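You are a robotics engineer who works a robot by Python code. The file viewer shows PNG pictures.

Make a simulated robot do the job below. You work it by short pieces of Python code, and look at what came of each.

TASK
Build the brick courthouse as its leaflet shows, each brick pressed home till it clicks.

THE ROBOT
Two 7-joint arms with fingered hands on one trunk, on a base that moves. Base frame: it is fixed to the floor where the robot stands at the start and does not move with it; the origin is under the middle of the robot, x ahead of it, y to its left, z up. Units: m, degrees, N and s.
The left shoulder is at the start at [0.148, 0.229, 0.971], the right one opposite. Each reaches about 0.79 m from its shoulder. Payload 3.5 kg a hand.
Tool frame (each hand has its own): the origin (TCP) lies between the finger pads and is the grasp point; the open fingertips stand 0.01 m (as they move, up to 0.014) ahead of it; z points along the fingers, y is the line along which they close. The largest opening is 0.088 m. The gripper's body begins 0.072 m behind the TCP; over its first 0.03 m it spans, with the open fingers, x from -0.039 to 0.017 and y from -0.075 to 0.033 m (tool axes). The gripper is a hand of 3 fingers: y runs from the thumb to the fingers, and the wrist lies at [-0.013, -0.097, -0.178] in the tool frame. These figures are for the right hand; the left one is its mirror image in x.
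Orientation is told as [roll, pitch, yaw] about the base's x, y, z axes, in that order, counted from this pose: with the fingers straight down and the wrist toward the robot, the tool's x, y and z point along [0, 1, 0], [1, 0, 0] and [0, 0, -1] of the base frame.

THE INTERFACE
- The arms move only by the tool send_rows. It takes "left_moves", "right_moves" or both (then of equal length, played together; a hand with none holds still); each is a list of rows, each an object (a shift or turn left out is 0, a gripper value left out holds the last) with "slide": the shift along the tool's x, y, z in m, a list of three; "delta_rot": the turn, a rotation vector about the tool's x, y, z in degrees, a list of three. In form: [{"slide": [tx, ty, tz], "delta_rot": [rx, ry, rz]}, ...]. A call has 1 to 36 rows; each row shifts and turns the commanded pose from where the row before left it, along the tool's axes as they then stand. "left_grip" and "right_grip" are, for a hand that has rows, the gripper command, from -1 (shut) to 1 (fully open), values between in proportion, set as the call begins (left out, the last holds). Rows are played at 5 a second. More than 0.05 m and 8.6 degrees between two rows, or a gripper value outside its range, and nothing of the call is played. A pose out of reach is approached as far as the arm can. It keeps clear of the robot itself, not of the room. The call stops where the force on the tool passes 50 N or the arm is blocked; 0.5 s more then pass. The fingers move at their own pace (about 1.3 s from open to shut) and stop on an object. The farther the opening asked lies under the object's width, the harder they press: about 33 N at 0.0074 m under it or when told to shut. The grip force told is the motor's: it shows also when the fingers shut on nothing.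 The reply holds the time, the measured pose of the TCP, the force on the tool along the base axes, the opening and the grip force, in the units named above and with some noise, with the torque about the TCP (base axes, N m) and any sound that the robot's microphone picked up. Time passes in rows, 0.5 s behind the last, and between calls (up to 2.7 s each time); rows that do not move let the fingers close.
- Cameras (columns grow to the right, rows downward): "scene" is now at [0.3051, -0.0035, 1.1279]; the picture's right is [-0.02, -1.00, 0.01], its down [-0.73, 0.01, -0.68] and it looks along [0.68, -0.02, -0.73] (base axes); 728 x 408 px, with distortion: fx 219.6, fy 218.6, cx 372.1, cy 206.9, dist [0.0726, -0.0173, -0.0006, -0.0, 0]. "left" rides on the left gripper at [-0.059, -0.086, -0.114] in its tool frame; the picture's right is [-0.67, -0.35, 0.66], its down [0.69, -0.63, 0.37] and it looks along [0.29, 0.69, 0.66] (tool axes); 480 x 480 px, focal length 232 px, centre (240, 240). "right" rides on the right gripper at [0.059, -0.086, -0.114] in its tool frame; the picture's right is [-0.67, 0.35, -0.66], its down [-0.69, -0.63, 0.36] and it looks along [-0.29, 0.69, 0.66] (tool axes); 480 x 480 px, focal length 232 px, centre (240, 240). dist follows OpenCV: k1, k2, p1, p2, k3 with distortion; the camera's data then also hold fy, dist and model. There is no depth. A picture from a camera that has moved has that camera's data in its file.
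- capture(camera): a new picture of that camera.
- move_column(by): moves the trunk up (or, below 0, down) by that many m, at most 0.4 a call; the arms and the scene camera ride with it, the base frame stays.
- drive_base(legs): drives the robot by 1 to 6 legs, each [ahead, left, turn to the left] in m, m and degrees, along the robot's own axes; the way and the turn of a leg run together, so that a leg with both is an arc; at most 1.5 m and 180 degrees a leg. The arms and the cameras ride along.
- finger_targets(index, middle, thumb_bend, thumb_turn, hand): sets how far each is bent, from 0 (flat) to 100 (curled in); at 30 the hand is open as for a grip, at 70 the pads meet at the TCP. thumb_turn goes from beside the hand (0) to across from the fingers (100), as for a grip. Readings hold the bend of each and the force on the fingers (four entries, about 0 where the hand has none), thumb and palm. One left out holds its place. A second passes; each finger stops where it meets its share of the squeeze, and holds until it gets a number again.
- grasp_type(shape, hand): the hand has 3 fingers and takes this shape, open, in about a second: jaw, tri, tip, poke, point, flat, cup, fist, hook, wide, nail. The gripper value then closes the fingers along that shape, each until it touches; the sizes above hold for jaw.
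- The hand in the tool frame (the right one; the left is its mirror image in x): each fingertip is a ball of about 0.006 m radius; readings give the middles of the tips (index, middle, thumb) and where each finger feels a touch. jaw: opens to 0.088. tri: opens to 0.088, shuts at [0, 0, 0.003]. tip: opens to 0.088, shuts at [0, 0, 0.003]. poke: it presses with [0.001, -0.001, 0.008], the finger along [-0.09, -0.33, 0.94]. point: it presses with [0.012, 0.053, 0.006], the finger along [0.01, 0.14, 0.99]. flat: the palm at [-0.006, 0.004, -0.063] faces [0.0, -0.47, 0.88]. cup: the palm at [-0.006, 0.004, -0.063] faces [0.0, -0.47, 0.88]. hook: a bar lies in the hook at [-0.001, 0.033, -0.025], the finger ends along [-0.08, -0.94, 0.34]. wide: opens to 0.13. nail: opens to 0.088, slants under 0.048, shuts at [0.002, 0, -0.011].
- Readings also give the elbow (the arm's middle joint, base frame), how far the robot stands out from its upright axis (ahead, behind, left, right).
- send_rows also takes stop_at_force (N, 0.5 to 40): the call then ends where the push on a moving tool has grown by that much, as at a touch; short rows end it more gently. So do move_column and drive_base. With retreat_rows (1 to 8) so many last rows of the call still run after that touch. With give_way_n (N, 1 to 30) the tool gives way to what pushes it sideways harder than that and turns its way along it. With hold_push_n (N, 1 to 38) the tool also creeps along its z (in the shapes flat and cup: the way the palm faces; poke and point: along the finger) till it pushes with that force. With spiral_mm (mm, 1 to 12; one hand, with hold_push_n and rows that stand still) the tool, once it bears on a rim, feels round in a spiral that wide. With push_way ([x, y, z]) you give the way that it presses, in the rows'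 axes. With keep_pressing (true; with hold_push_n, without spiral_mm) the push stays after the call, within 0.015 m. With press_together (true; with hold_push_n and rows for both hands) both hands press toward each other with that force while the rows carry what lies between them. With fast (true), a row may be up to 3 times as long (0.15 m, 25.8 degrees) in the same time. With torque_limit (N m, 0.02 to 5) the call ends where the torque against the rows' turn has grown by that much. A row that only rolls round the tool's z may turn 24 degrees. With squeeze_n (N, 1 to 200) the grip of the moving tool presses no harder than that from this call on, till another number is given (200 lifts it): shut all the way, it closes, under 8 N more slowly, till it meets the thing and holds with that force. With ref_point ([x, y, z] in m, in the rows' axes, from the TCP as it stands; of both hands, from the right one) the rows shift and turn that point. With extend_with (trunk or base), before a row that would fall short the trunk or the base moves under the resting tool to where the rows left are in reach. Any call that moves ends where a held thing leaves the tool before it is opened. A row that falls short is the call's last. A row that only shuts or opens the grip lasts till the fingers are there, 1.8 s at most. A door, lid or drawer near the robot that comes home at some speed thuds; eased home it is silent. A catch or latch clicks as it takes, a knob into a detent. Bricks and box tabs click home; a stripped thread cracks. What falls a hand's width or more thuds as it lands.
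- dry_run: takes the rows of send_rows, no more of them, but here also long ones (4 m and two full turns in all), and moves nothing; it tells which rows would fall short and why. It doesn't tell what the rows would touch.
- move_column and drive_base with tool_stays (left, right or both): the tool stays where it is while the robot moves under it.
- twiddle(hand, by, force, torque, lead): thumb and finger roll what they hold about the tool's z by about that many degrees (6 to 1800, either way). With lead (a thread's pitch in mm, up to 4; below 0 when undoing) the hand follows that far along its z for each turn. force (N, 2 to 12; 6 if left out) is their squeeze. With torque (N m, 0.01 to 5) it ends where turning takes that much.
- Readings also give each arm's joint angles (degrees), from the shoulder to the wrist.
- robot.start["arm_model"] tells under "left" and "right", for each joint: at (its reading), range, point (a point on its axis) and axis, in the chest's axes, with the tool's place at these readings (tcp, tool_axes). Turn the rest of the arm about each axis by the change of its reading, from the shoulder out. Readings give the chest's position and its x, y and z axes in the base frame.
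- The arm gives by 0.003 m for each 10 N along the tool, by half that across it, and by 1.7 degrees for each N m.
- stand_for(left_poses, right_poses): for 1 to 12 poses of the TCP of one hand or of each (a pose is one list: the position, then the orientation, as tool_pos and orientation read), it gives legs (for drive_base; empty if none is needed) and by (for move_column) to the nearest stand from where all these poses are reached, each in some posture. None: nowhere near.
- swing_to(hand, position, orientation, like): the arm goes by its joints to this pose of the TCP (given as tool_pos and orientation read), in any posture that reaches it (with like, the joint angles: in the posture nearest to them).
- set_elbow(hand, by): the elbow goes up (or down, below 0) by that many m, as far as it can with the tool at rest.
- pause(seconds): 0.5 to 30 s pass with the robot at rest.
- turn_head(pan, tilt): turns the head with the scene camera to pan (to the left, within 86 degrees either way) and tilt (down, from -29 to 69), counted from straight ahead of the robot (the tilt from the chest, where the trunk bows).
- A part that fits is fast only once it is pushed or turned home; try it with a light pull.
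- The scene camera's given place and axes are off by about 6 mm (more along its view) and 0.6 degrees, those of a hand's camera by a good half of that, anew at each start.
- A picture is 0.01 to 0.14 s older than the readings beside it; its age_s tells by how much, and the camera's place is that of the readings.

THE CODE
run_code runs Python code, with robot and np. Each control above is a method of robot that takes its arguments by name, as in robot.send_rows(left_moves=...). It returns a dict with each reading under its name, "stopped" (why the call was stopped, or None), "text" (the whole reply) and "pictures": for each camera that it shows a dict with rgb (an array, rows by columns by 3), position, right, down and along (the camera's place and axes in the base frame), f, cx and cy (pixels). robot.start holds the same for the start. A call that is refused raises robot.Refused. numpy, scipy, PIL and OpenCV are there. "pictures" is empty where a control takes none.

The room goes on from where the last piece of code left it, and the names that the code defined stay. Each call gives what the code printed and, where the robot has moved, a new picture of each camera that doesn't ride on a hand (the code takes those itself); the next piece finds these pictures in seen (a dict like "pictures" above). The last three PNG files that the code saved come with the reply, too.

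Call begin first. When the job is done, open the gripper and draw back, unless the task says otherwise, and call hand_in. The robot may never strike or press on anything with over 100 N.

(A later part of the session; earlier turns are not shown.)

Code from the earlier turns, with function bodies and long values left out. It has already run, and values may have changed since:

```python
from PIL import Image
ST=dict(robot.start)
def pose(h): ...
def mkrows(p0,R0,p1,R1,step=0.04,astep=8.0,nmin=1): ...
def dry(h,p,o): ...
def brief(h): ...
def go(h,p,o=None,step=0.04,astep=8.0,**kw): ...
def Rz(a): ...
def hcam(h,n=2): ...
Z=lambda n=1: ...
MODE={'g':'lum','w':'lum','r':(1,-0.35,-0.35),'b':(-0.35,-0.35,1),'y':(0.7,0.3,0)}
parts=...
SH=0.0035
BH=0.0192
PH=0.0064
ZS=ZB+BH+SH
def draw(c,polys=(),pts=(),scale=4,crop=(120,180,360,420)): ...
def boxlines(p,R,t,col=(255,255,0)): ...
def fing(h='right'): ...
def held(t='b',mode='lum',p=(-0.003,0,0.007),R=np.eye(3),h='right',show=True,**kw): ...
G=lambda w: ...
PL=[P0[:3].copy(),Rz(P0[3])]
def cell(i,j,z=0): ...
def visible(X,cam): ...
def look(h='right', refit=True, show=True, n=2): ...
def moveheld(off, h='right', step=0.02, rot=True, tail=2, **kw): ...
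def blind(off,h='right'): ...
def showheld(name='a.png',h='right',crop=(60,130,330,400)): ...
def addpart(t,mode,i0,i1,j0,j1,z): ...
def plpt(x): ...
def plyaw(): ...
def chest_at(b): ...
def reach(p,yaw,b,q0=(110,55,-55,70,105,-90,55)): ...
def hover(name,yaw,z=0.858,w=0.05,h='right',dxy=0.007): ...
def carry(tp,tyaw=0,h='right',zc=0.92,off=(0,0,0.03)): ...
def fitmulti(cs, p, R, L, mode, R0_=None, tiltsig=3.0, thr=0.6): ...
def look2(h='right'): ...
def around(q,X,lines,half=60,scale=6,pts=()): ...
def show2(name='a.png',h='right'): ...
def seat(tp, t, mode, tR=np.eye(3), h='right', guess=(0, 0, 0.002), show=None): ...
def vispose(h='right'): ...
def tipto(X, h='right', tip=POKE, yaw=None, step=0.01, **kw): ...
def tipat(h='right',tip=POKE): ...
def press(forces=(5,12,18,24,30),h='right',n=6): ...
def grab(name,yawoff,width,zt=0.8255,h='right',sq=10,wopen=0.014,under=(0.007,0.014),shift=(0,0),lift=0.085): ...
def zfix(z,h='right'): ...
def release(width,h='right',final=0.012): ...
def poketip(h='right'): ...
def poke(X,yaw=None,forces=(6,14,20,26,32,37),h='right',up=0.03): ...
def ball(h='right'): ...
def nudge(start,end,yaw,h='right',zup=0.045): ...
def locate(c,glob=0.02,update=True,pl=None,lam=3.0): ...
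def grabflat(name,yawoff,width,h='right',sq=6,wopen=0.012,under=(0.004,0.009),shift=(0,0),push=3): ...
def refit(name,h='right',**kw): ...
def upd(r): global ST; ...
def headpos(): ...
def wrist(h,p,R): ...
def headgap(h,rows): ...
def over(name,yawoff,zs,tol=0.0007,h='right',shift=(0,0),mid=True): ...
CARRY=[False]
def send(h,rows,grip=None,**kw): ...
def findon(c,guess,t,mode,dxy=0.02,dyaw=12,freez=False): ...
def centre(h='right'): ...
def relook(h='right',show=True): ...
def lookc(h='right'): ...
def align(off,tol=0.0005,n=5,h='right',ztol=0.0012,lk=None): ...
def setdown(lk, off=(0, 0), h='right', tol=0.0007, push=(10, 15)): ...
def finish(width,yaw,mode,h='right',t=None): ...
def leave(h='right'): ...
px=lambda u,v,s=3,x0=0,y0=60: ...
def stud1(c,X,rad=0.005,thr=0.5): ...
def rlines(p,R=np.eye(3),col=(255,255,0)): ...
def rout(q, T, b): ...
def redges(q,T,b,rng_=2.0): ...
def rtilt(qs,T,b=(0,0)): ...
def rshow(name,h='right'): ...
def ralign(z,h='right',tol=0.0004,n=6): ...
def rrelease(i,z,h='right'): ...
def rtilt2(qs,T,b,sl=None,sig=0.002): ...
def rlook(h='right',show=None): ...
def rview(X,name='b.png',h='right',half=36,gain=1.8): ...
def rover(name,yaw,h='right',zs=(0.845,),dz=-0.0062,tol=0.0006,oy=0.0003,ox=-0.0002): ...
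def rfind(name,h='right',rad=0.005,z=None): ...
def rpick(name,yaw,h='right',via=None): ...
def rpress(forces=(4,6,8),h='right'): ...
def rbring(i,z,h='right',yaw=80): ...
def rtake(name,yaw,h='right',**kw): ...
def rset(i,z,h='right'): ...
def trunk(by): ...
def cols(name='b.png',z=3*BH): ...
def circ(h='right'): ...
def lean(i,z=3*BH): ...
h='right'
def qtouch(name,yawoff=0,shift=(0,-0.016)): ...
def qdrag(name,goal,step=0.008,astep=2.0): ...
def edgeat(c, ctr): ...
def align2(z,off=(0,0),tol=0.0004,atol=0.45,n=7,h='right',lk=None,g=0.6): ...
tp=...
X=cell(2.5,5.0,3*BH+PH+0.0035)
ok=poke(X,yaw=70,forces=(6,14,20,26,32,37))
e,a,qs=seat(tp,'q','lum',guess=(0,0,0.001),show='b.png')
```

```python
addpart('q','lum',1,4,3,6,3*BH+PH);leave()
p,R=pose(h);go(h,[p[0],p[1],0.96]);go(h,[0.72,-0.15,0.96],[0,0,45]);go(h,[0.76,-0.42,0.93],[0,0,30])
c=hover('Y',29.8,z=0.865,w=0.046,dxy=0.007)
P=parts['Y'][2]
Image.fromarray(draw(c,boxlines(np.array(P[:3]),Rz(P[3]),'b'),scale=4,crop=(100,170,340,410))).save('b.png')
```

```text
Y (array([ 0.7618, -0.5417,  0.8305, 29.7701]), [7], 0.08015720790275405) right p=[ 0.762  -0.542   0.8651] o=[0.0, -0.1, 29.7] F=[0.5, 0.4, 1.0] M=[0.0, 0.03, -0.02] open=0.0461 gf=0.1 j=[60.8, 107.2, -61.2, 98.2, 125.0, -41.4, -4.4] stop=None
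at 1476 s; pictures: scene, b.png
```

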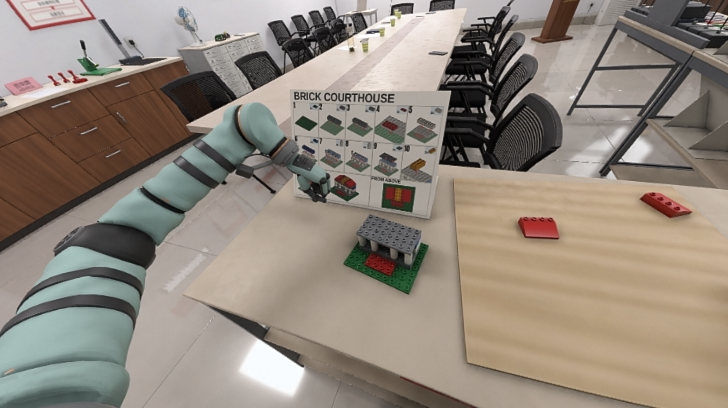

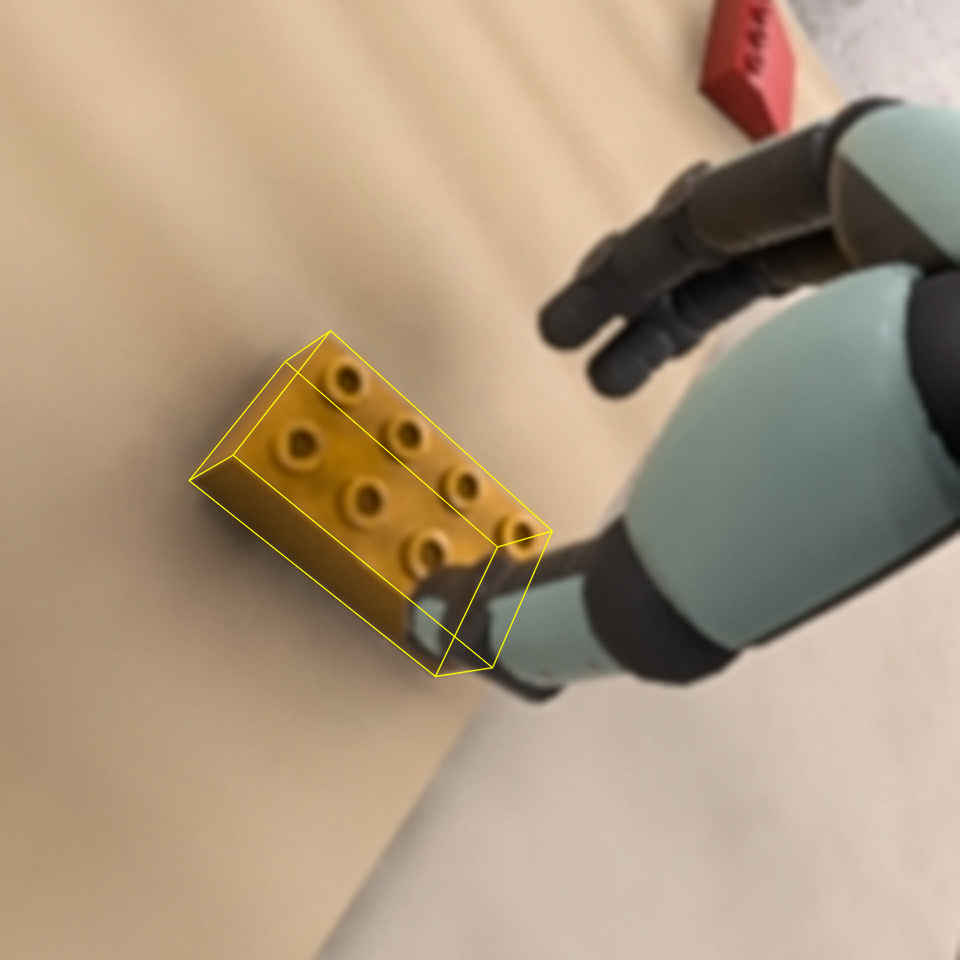

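```python
c=grab('Y',0,0.0318,zt=0.826,sq=9,under=(0.006,0.012))
if c is not None:
    CARRY[0]=True
    go('left',[0.53,0.17,0.93],[0,0,-27],step=0.025,astep=6);go('left',[0.53,0.16,0.89],step=0.02);print(brief('left'))
    go(h,[0.75,-0.35,0.955],[0,0,40],step=0.035);go(h,[0.69,-0.12,0.955],[0,0,65],step=0.035)
    if carry(cell(4.5,4.5,4*BH+PH),90,zc=0.955,off=(0,0,0.028)):
        look2();show2('b.png')
```

```text
fit (array([ 0.7623, -0.5408,  0.8305, 29.9428]), [7], 0.15315081545440803) [ 0.7615 -0.5411  0.8452]
fit (array([ 0.7624, -0.5409,  0.8305, 29.6087]), [6], 0.2063545593423254) [ 0.7618 -0.5406  0.8277]
before closing [0.8727 1.4984 3.9974] [-0.1  -0.   -0.59]
right p=[ 0.7625 -0.5425  0.8267] o=[0.1, 0.0, 30.2] F=[-0.5, 0.8, 0.0] M=[-0.01, 0.0, 0.02] open=0.0268 gf=9.6 j=[57.3, 104.1, -62.7, 97.0, 122.6, -35.8, -7.6] stop=None
held (array([0.0007, 0.0013, 0.0048]), array([-0.2 ,  0.17,  0.  ]), 5, 0.1) open 0.027 gf 8.8 ff=[4.7, 3.3, 0.1, 0.1, 8.1, 0.1] tips=[[0.0054, 0.0194, 0.003], [-0.0091, 0.0199, 0.0042], [-0.0006, -0.0191, 0.0013]] touch=[[0.0049, 0.0162, 0.0027], [-0.0095, 0.0159, 0.0031], [0.0007, -0.017, 0.0021]]
left p=[0.5302 0.1618 0.8919] o=[0.0, -0.2, -27.0] F=[-0.3, -0.5, 0.6] M=[-0.01, 0.03, -0.02] open=0.0 gf=0.1 j=[29.1, 76.3, 0.4, 130.1, -123.5, 85.6, 165.4] stop=None
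right p=[0.6119 0.048  0.9152] o=[0.3, -0.2, 92.3] F=[0.5, 0.0, 0.3] M=[0.01, 0.01, 0.0] open=0.027 gf=9.3 j=[99.7, 26.5, -61.0, 85.9, 107.2, -75.3, 20.3] stop=None
err mm [-0.4  0.2 26.3] deg [ 0.5   0.26 -0.61] | hand [0.3 1.2 4.6] [-0.09 -0.05 -0.55] n=5 e=0.14 | plate [0.5952 0.0469 0.8103] [-0.25 -0.05  2.36] n=45 e=0.28
  two views: err mm [-0.6 -0.5 27.2] deg [ 0.44 -0.59 -1.15] n=[4, 7] e=0.16 (left plate n=49 e=0.24)
at 1499 s; pictures: scene, b.png
```

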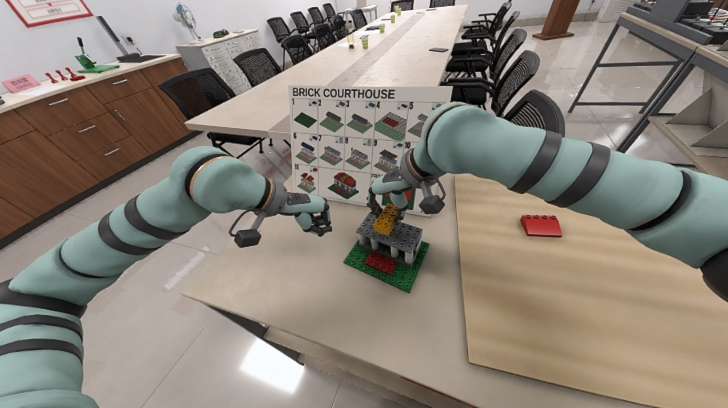

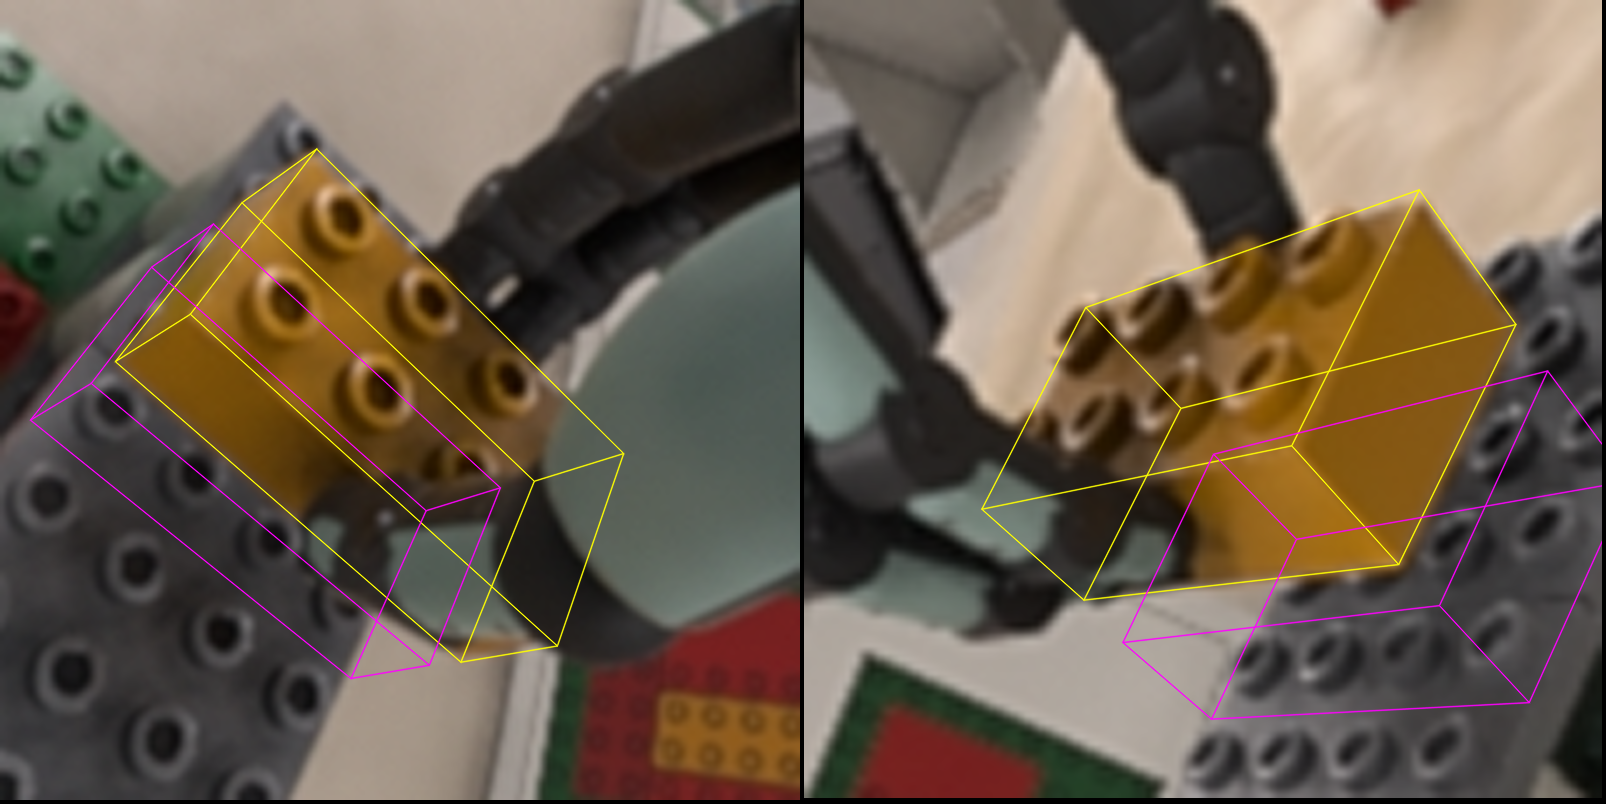

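```python
r=moveheld([0,0,0.012],step=0.005,stop_at_force=5);print(r['stopped'])
ok=align2(0.0065);print(ok)
if ok:
    send(h,Z(6),hold_push_n=4);e,a=look2();ez=zfix(0.0036)
    if np.abs(e[:2]).max()<0.0007: send(h,Z(6),hold_push_n=9);look2();send(h,Z(5),hold_push_n=3)
show2('b.png')
```

```text
None
err mm [ 0.5  0.9 11.9] deg [-0.11  0.46  0.72] | hand [0.6 0.9 4.4] [-0.39  0.27 -0.23] n=5 e=0.12 | plate [0.5961 0.0462 0.8108] [-0.26 -0.05  2.26] n=43 e=0.30
  two views: err mm [ 0.2  0.1 12.9] deg [-0.44  0.    0.02] n=[4, 6] e=0.18 (left plate n=45 e=0.27)
err mm [0.8 0.4 5.3] deg [-0.04  0.4   0.77] | hand [0.5 1.  4.5] [-0.34  0.17 -0.21] n=5 e=0.12 | plate [0.5952 0.0466 0.8109] [-0.23 -0.05  2.23] n=42 e=0.22
  two views: err mm [ 0.6 -0.4  6. ] deg [-0.48 -0.03 -0.13] n=[4, 7] e=0.21 (left plate n=43 e=0.29)
err mm [0.3 0.3 5.2] deg [-0.04  0.42  0.77] | hand [0.4 1.  4.6] [-0.38  0.17 -0.21] n=5 e=0.13 | plate [0.5955 0.0467 0.8112] [-0.14  0.    2.12] n=43 e=0.24
  two views: err mm [ 0.1 -0.5  5.9] deg [-0.54  0.03 -0.16] n=[4, 6] e=0.16 (left plate n=40 e=0.25)
err mm [0.3 0.3 5.2] deg [-0.03  0.47  0.82] | hand [0.4 1.  4.6] [-0.32  0.17 -0.17] n=5 e=0.13 | plate [0.5955 0.0467 0.8111] [-0.14  0.01  2.11] n=43 e=0.24
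  two views: err mm [ 0.  -0.5  5.9] deg [-0.54 -0.02 -0.13] n=[4, 6] e=0.17 (left plate n=42 e=0.28)
err mm [0.5 1.2 5.4] deg [-0.05  0.42  0.73] | hand [0.5 1.  4.4] [-0.37  0.17 -0.21] n=5 e=0.13 | plate [0.5959 0.0469 0.8108] [-0.13  0.01  2.16] n=43 e=0.24
  two views: err mm [0.2 0.3 6.3] deg [-0.51  0.02  0.02] n=[4, 7] e=0.15 (left plate n=43 e=0.28)
True
err mm [0.4 1.2 2. ] deg [0.23 0.08 0.3 ] | hand [1.  0.7 4.7] [-0.69 -0.03 -0.59] n=6 e=0.26 | plate [0.5959 0.0461 0.809 ] [-0.12  0.03  2.31] n=41 e=0.23
  two views: err mm [-0.  -0.   3.3] deg [-0.26 -0.25 -0.35] n=[4, 7] e=0.13 (left plate n=37 e=0.21)
  with known height: err mm [-0.2 -0.2  3.6]
err mm [0.2 0.9 2.3] deg [0.2  1.08 0.74] | hand [0.5 0.9 6.1] [ 0.26  0.09 -0.16] n=6 e=0.23 | plate [0.5953 0.0474 0.8104] [-0.19 -0.02  2.41] n=42 e=0.23
  two views: err mm [0.  0.1 3.1] deg [-0.17  0.05 -0.24] n=[4, 7] e=0.19 (left plate n=39 e=0.23)
at 1507 s; pictures: scene, b.png
```

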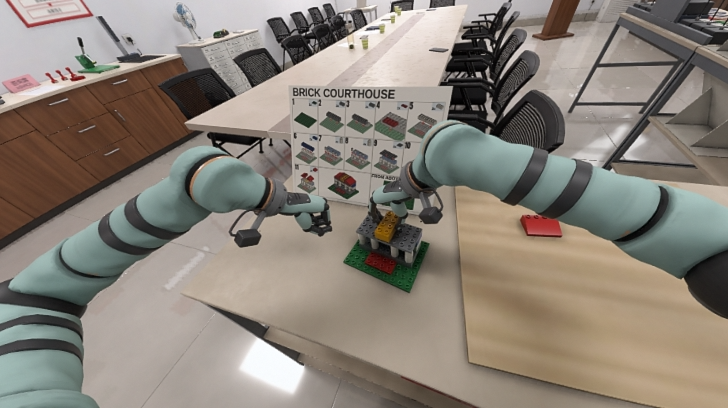

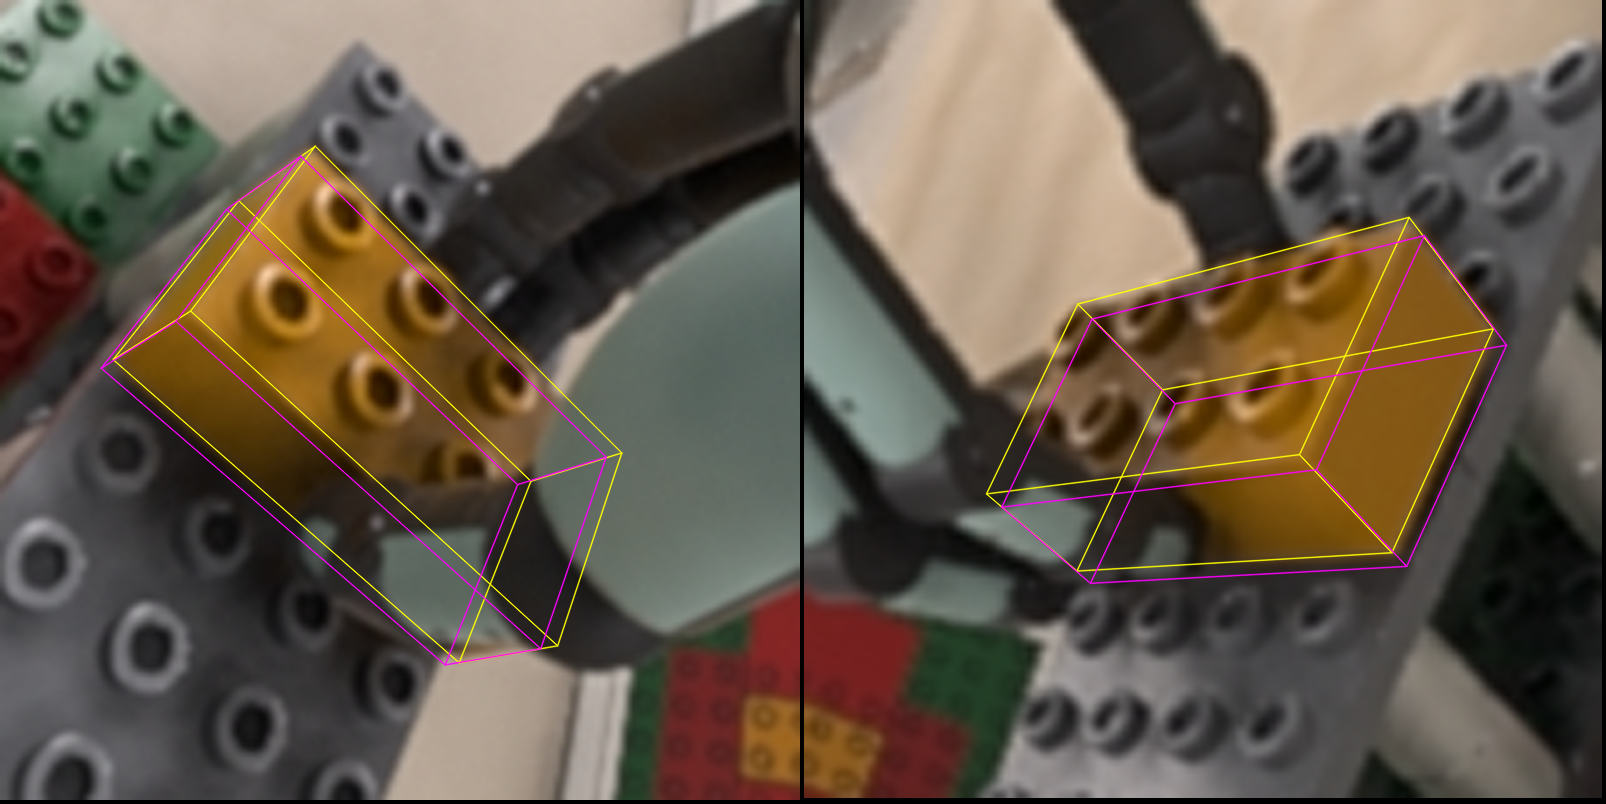

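```python
ok=finish(0.0318,75,MODE['y']);print(ok)
```

```text
seat: err mm [-0.1  0.3  3.1] deg [-0.08  0.06 -0.21] n=[7, 8] e=0.23 plate [0.5949 0.046  0.8091] 2.39
over [-0.3 -0.3  2.5]
6 [0.6125, 0.0443, 0.9019] [-0.8, 0.5, 6.6] [6.2, 0.0, 0.0, 0.0, 0.0, 0.0] [[0.0042, 0.001, 0.0075], None, None]
14 [0.6134, 0.044, 0.8982] [2.5, 2.0, 10.0] [11.5, 0.1, 0.0, 0.0, 0.0, 0.0] [[0.0045, -0.0042, 0.0064], None, None]
20 [0.6129, 0.0448, 0.8916] [6.3, 0.9, 17.2] [21.2, 0.0, 0.0, 0.0, 0.0, 0.0] [[0.0078, -0.0128, 0.0018], None, None]
26 [0.6115, 0.0448, 0.8917] [2.1, 2.4, 24.9] [36.3, 0.0, 0.0, 0.0, 0.0, 0.1] [[0.0041, -0.0119, 0.0001], None, None]
32 [0.6121, 0.0455, 0.8908] [2.3, 3.4, 28.3] [43.0, 0.0, 0.0, 0.0, 0.1, 0.0] [[0.0045, -0.0129, 0.0], None, None]
37 [0.6109, 0.0452, 0.8911] [4.1, 7.4, 36.0] [41.1, 0.0, 0.0, 0.1, 0.1, 0.0] [[0.0063, -0.0141, 0.0004], None, None]
   !! plate found [-6. -6.  0.] mm from where expected
no click [-2.1 -7.2 -5.2]
   !! plate found [7. 8. 0.] mm from where expected
  seat: err mm [ 0.1 -1.5  0.9] deg [ 3.18 -0.58 -0.55] n=[4, 4] e=0.20 plate [0.5956 0.0486 0.8094] 2.79
False
at 1525 s; pictures: scene, b.png, c.png
```

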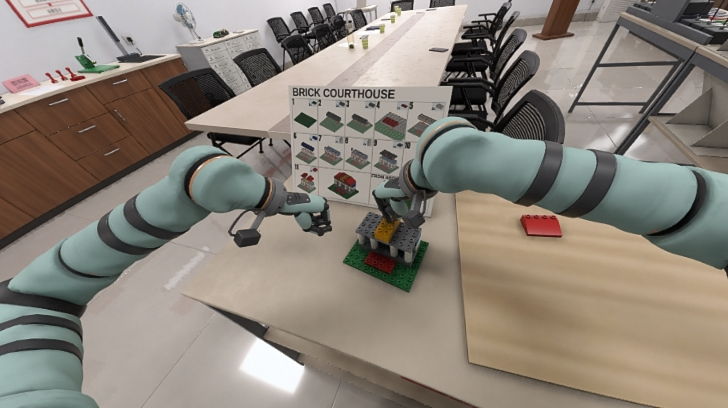

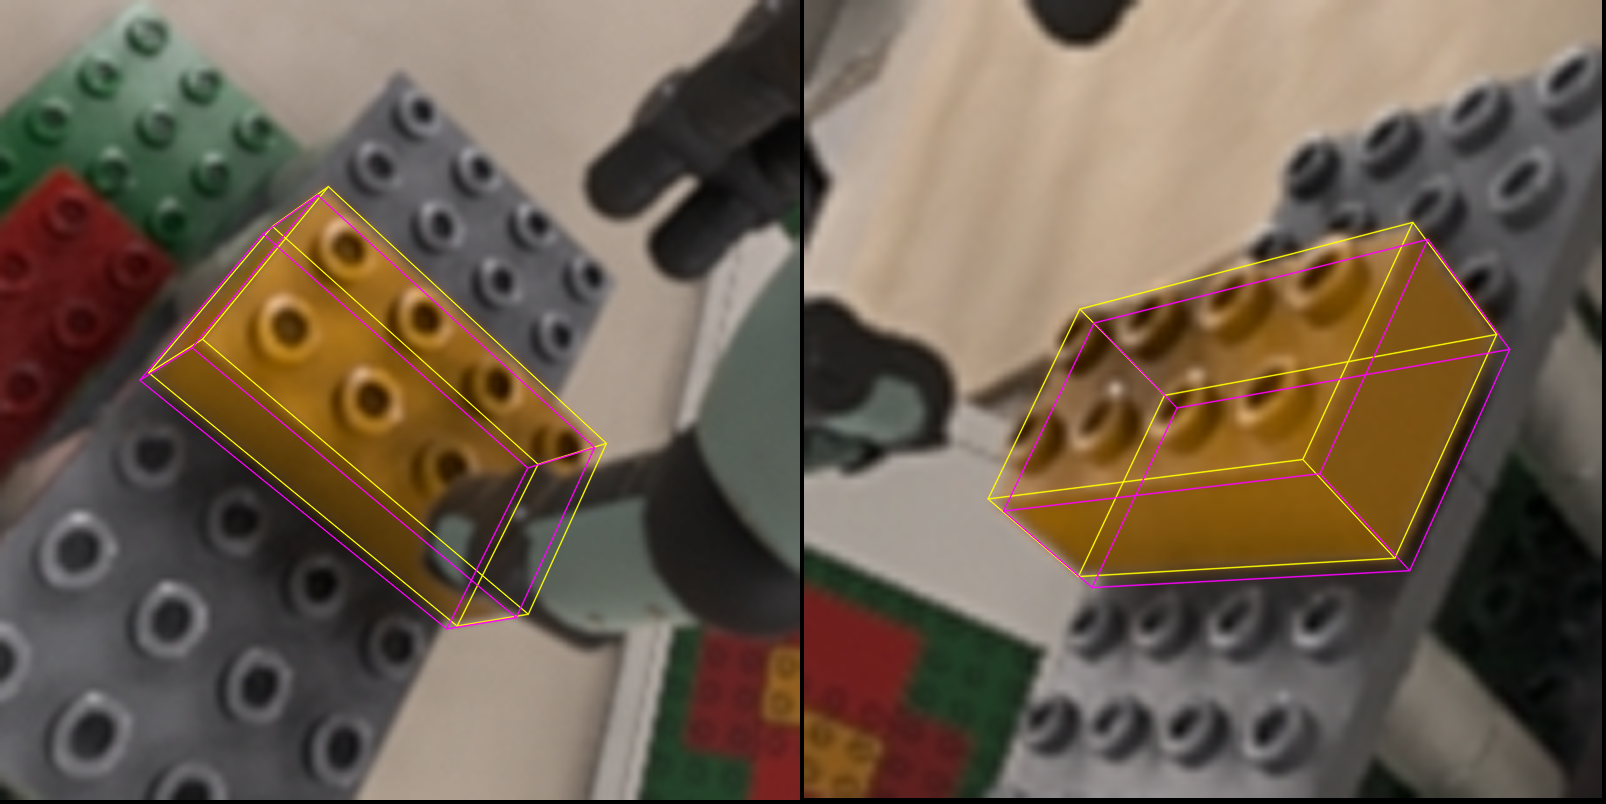

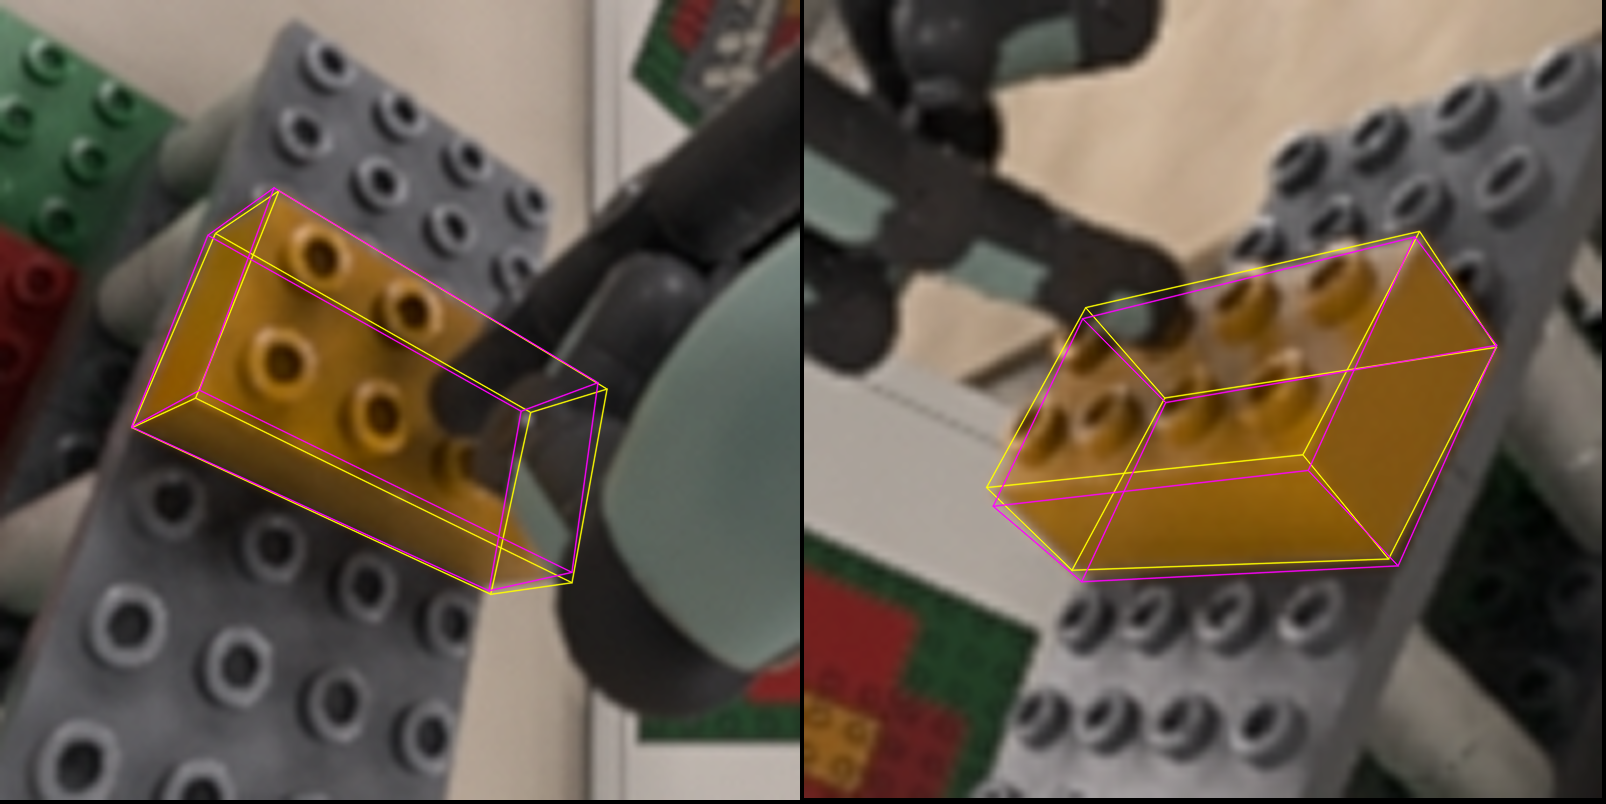

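```python
tp=cell(4.5,4.5,4*BH+PH)
go('left',[0.55,0.21,0.90],[0,0,-40],step=0.02,astep=6)
X=cell(4.1,4.5,4*BH+PH+0.001)
tipto(X+[0,0,0.02],h,poketip(),yaw=10,step=0.02)
ok=poke(X,yaw=10,forces=(6,13,19,25))
send(h,[{'slide':[0,0,-0.01]}]*2+Z(1))
e,a,qs=seat(tp,'b',MODE['y'],tR=Rz(90),guess=(0,0,0.0005),show='b.png')
```

```text
over [ 0.4 -0.7  2.8]
6 [0.6123, 0.0525, 0.8993] [-1.0, 0.0, 4.2] [6.9, 0.1, 0.1, 0.1, 0.0, 0.0] [[0.003, -0.0014, 0.0052], None, None]
13 [0.6121, 0.0532, 0.8991] [0.2, 2.9, 12.7] [15.1, 0.1, 0.0, 0.0, 0.0, 0.0] [[0.004, 0.0014, 0.006], None, None]
19 [0.6132, 0.0528, 0.8977] [1.8, 1.5, 17.8] [19.7, 0.1, 0.0, 0.0, 0.1, 0.1] [[0.0054, 0.0001, 0.0059], None, None]
25 [0.6134, 0.0526, 0.8974] [2.7, -1.0, 25.6] [28.2, 0.0, 0.0, 0.0, 0.0, 0.0] [[0.0035, -0.003, 0.0061], None, None]
no click [-2.7  0.4 -4.8]
  seat: err mm [ 0.2  0.2 -0.2] deg [-0.47  0.   -0.01] n=[7, 8] e=0.13 plate [0.6052 0.0497 0.8093] -0.7
at 1541 s; pictures: scene, b.png
```

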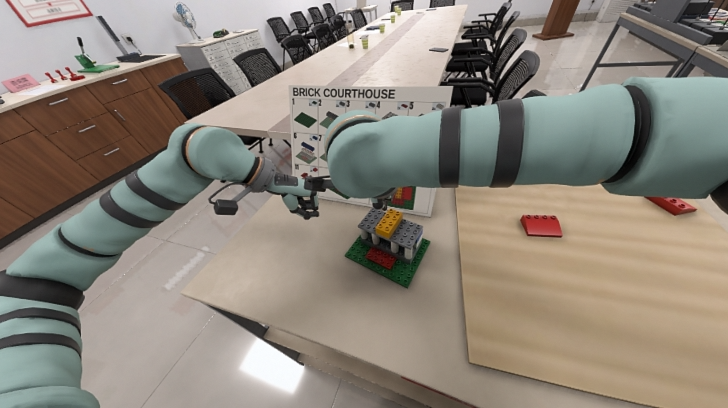

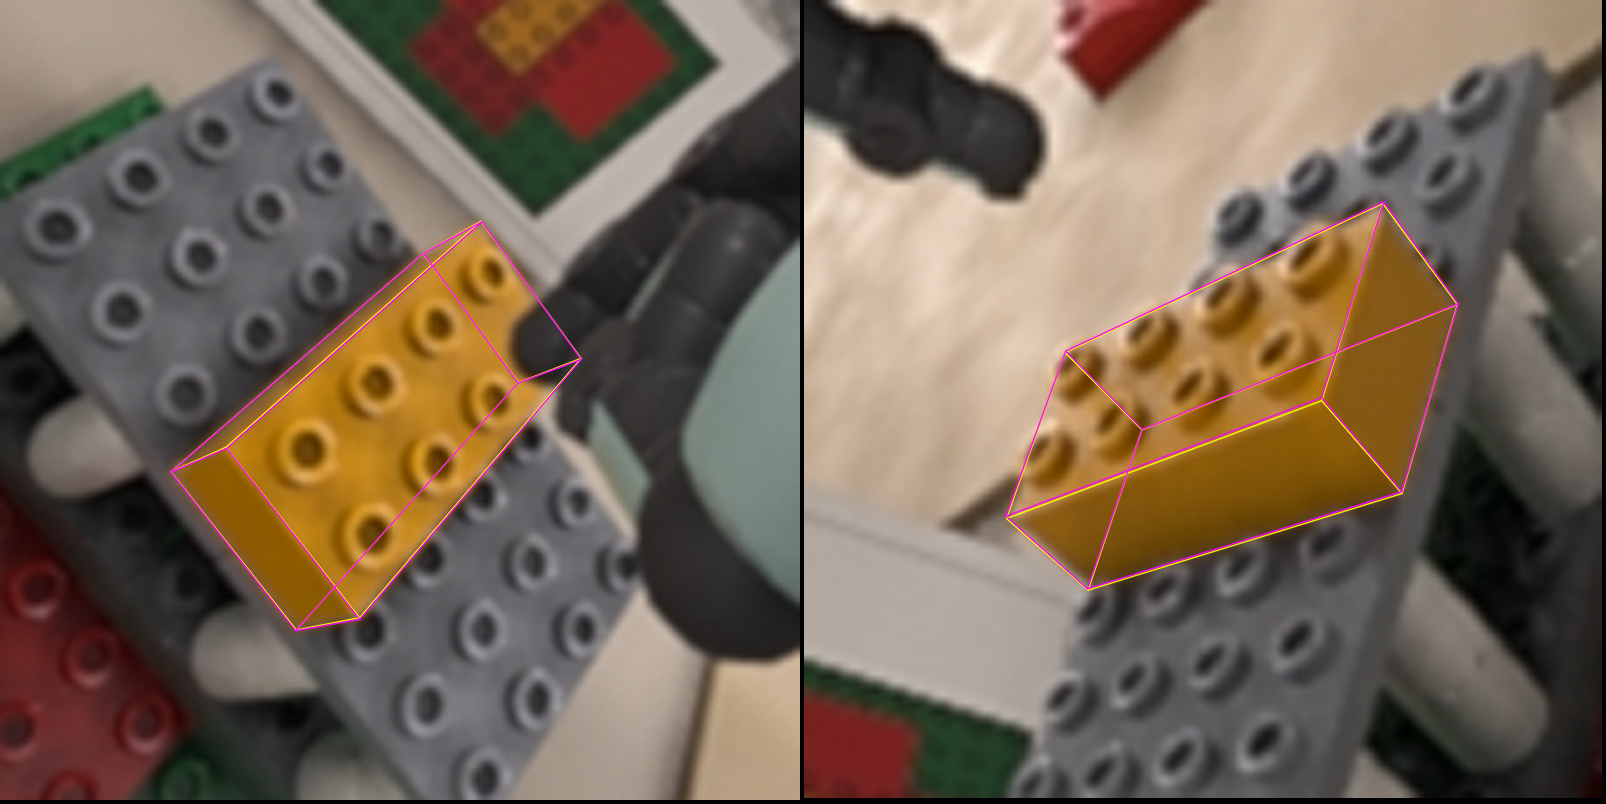

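```python
ok=poke(cell(4.5,4.5,4*BH+PH-0.001),yaw=10,forces=(6,14,20,26,32,37))
send(h,[{'slide':[0,0,-0.01]}]*2+Z(1))
e,a,qs=seat(tp,'b',MODE['y'],tR=Rz(90),guess=(0,0,0.0),show='b.png')
```

```text
over [-0.4 -0.5  3. ]
6 [0.6226, 0.047, 0.8987] [2.2, -0.2, 5.9] [5.9, 0.0, 0.1, 0.0, 0.1, 0.0] [[0.0056, 0.0016, 0.0091], None, None]
   >> heard: click
14 [0.6221, 0.0476, 0.8983] [0.4, -1.0, 14.2] [15.1, 0.1, 0.1, 0.0, 0.0, 0.0] [[0.0045, 0.0015, 0.0082], None, None]
click [-0.9 -0.1 -2.2]
  seat: err mm [ 0.2  0.1 -0.3] deg [-0.18  0.01  0.09] n=[8, 8] e=0.14 plate [0.607  0.0501 0.8101] -0.61
at 1548 s; pictures: scene, b.png
```

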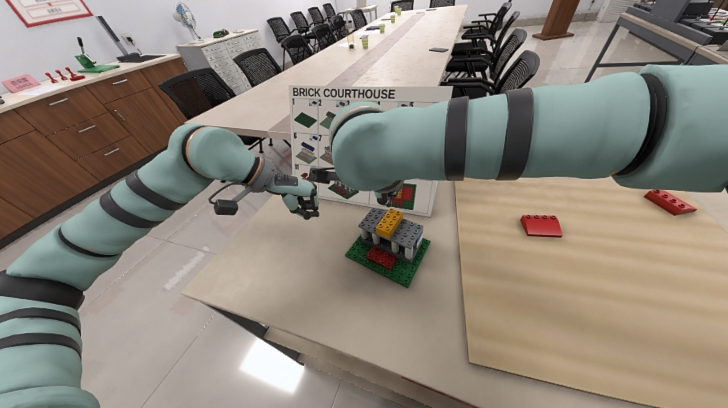

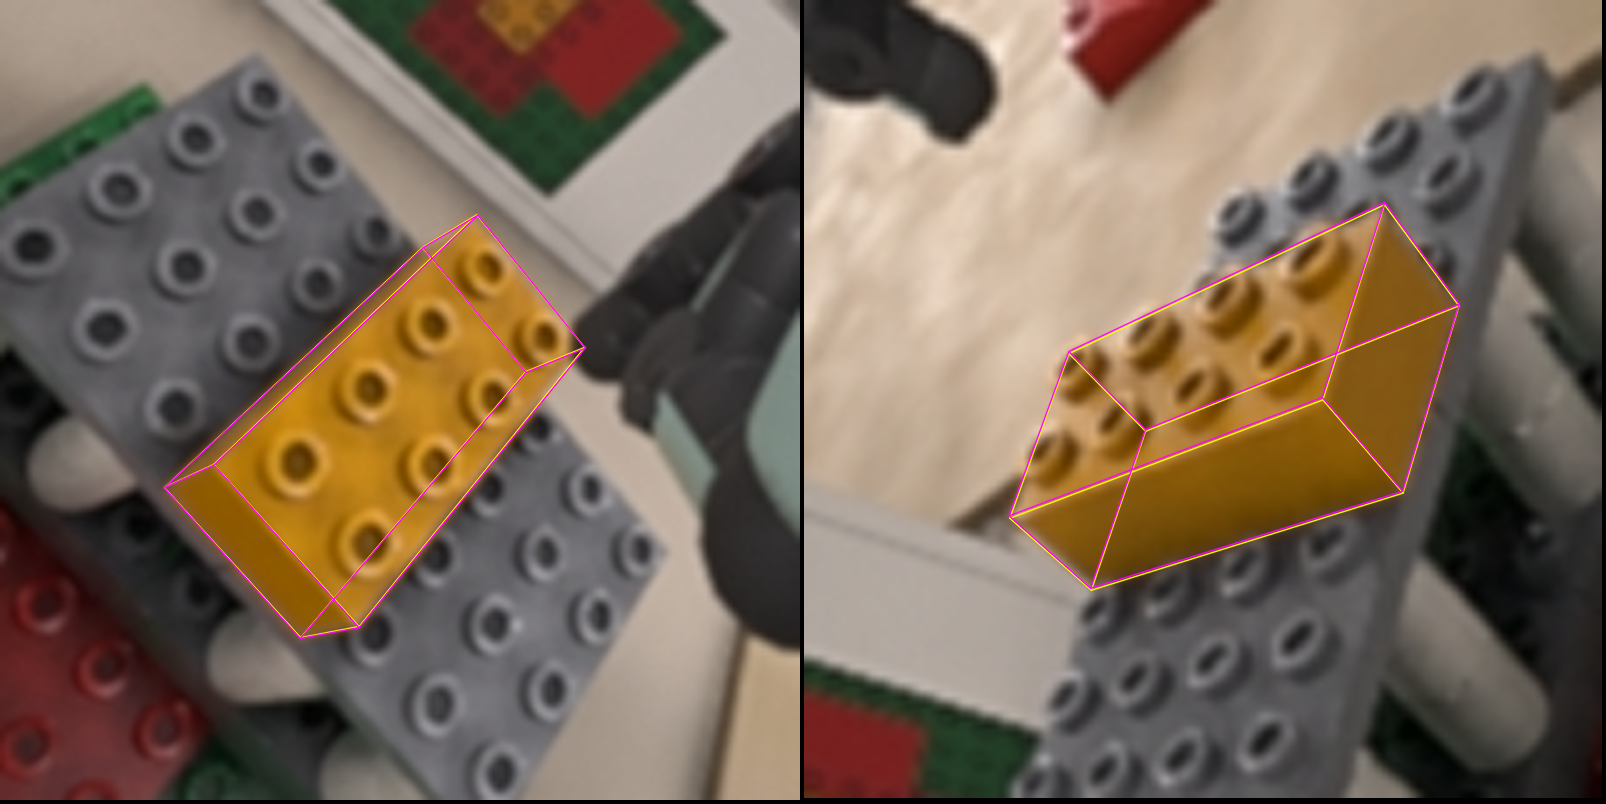

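```python
addpart('b',MODE['y'],4,5,3,6,4*BH+PH);leave()
go('left',[0.56,0.22,0.91],[0,0,-45],step=0.02,astep=6)
send(h,Z(2),grip=G(0.078))
X=cell(4.5,4.5,4*BH+PH);t0=np.array([-0.001,0,0])
tipto(X+[0,0,0.015],h,t0,yaw=0);r=tipto(X+[0,0,-0.007],h,t0,yaw=0,step=0.005,stop_at_force=4);print(r['stopped'],(tipat(h,t0)-X)*1000)
for w in(0.068,0.063,0.058):send(h,Z(2),grip=G(w),squeeze_n=7)
print(brief(h),fing())
c=hcam(h);locate(c);print(PL[0],plyaw())
D=Rz(7-plyaw());p,R=pose(h);p1=np.array([0.580,0.031,PL[0][2]])+D@(p-PL[0])
rows=mkrows(p,R,p1,D@R,0.003,0.8);print(headgap(h,rows))
r=send(h,rows+Z(2),stop_at_force=6);print(r['stopped'],brief(h))
PL[0]=np.array([0.580,0.031,PL[0][2]]);PL[1]=Rz(6)
for w in(0.062,0.0655,0.069,0.078): send(h,Z(1),grip=G(w))
send(h,Z(1)+[{'slide':[0,0,-0.01]}]*4+Z(1));print(locate(hcam(h))[2:],PL[0],plyaw())
```

```text
None [-0.4488  0.8564 -6.6066]
right p=[0.6229 0.0516 0.8863] o=[-0.5, 0.2, -0.4] F=[0.0, -0.2, 0.7] M=[-0.01, 0.02, 0.01] open=0.0657 gf=7.2 j=[123.8, 13.0, -90.2, 81.2, 105.3, -103.5, 141.7] stop=None ff=[1.0, 3.1, 0.0, 0.0, 4.4, 0.0] tips=[[0.0048, 0.0381, 0.0044], [-0.009, 0.0366, 0.0031], [0.0, -0.0353, 0.0022]] touch=[[0.0055, 0.0332, 0.0013], [-0.0093, 0.0331, 0.0023], [0.0001, -0.0298, 0.0033]]
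[0.6083 0.0498 0.8098] -0.8
(np.float64(0.37887024120564106), np.float64(0.34921527399127944))
None right p=[0.5942 0.0348 0.8866] o=[-0.2, 0.1, 6.8] F=[0.5, -0.9, 0.6] M=[0.02, 0.02, -0.02] open=0.0654 gf=6.8 j=[123.9, 17.6, -89.5, 93.4, 102.3, -101.8, 142.2] stop=None
(49, 0.2352122313271057) [0.5785 0.0309 0.8108] 6.83
at 1566 s; pictures: scene
```

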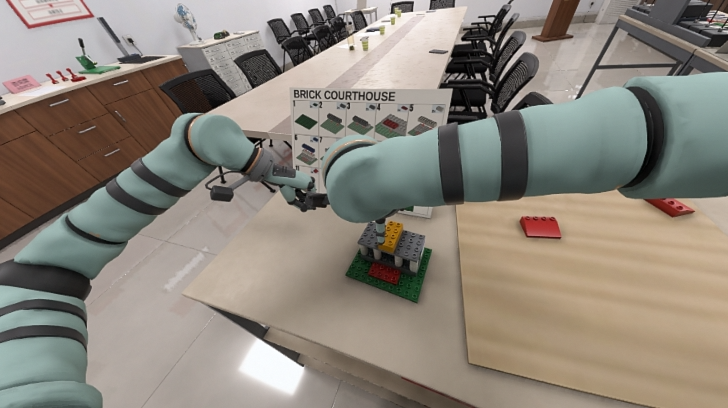

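```python
_box=boxlines
def boxlines(p,R,t,col=(255,255,0)):
    if t!='s':return _box(p,R,t,col)
    pr=np.array([[0.0079,-SH],[-0.008,-SH],[-0.0399,-SH-BH+LIP],[-0.0399,-SH-BH],[0.0079,-SH-BH],[0.0079,-SH]])
    F=[np.c_[pr[:,0],np.full(6,y),pr[:,1]]@R.T+p for y in(-0.0319,0.0319)]
    return [(F[0],col),(F[1],col)]+[(np.vstack([F[0][k],F[1][k]]),col) for k in range(5)]
LIP=0.0034
parts['S2']=('s','r',[0.9886,-0.4397,ZS,131.5])
p,R=pose(h);go(h,[p[0],p[1],0.96]);go(h,[0.72,-0.15,0.96],[0,0,45])
P=parts['S1'][2]
for y in(113.8,-66):print(y,dry(h,[P[0]-0.008,P[1]-0.003,0.822],[0,0,y]).split('\n')[0],'|',dry(h,[P[0]-0.008,P[1]-0.003,0.92],[0,0,y]).split('\n')[0])
```

```text
113.8 every row is in reach | every row is in reach
-66 every row is in reach | every row is in reach
at 1568 s; pictures: scene
```

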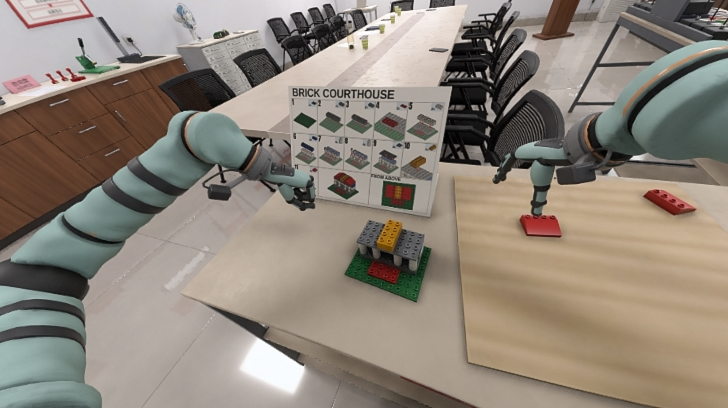

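```python
go(h,[P[0]-0.008,P[1]-0.003,0.92],[0,0,113.8],step=0.03,grip=G(0.078));go(h,[P[0]-0.008,P[1]-0.003,0.862],step=0.02);send(h,Z(2))
P,c=refit('S1',dxy=0.006,dyaw=5);print(brief(h))
Image.fromarray(draw(c,boxlines(P[:3],Rz(P[3]),'s'),scale=5,crop=(110,190,310,390))).save('b.png')
```

```text
fit (array([ 0.825 , -0.2211,  0.8305, 23.594 ]), [3], 0.089734023304532) [ 0.8177 -0.2254  0.8618]
right p=[ 0.8177 -0.2254  0.8618] o=[0.1, 0.2, 113.8] F=[-0.4, 1.1, 0.3] M=[-0.02, 0.02, -0.02] open=0.08 gf=0.1 j=[88.5, 42.0, -48.2, 45.2, 143.6, -112.0, -43.8] stop=None
at 1573 s; pictures: scene, b.png
```

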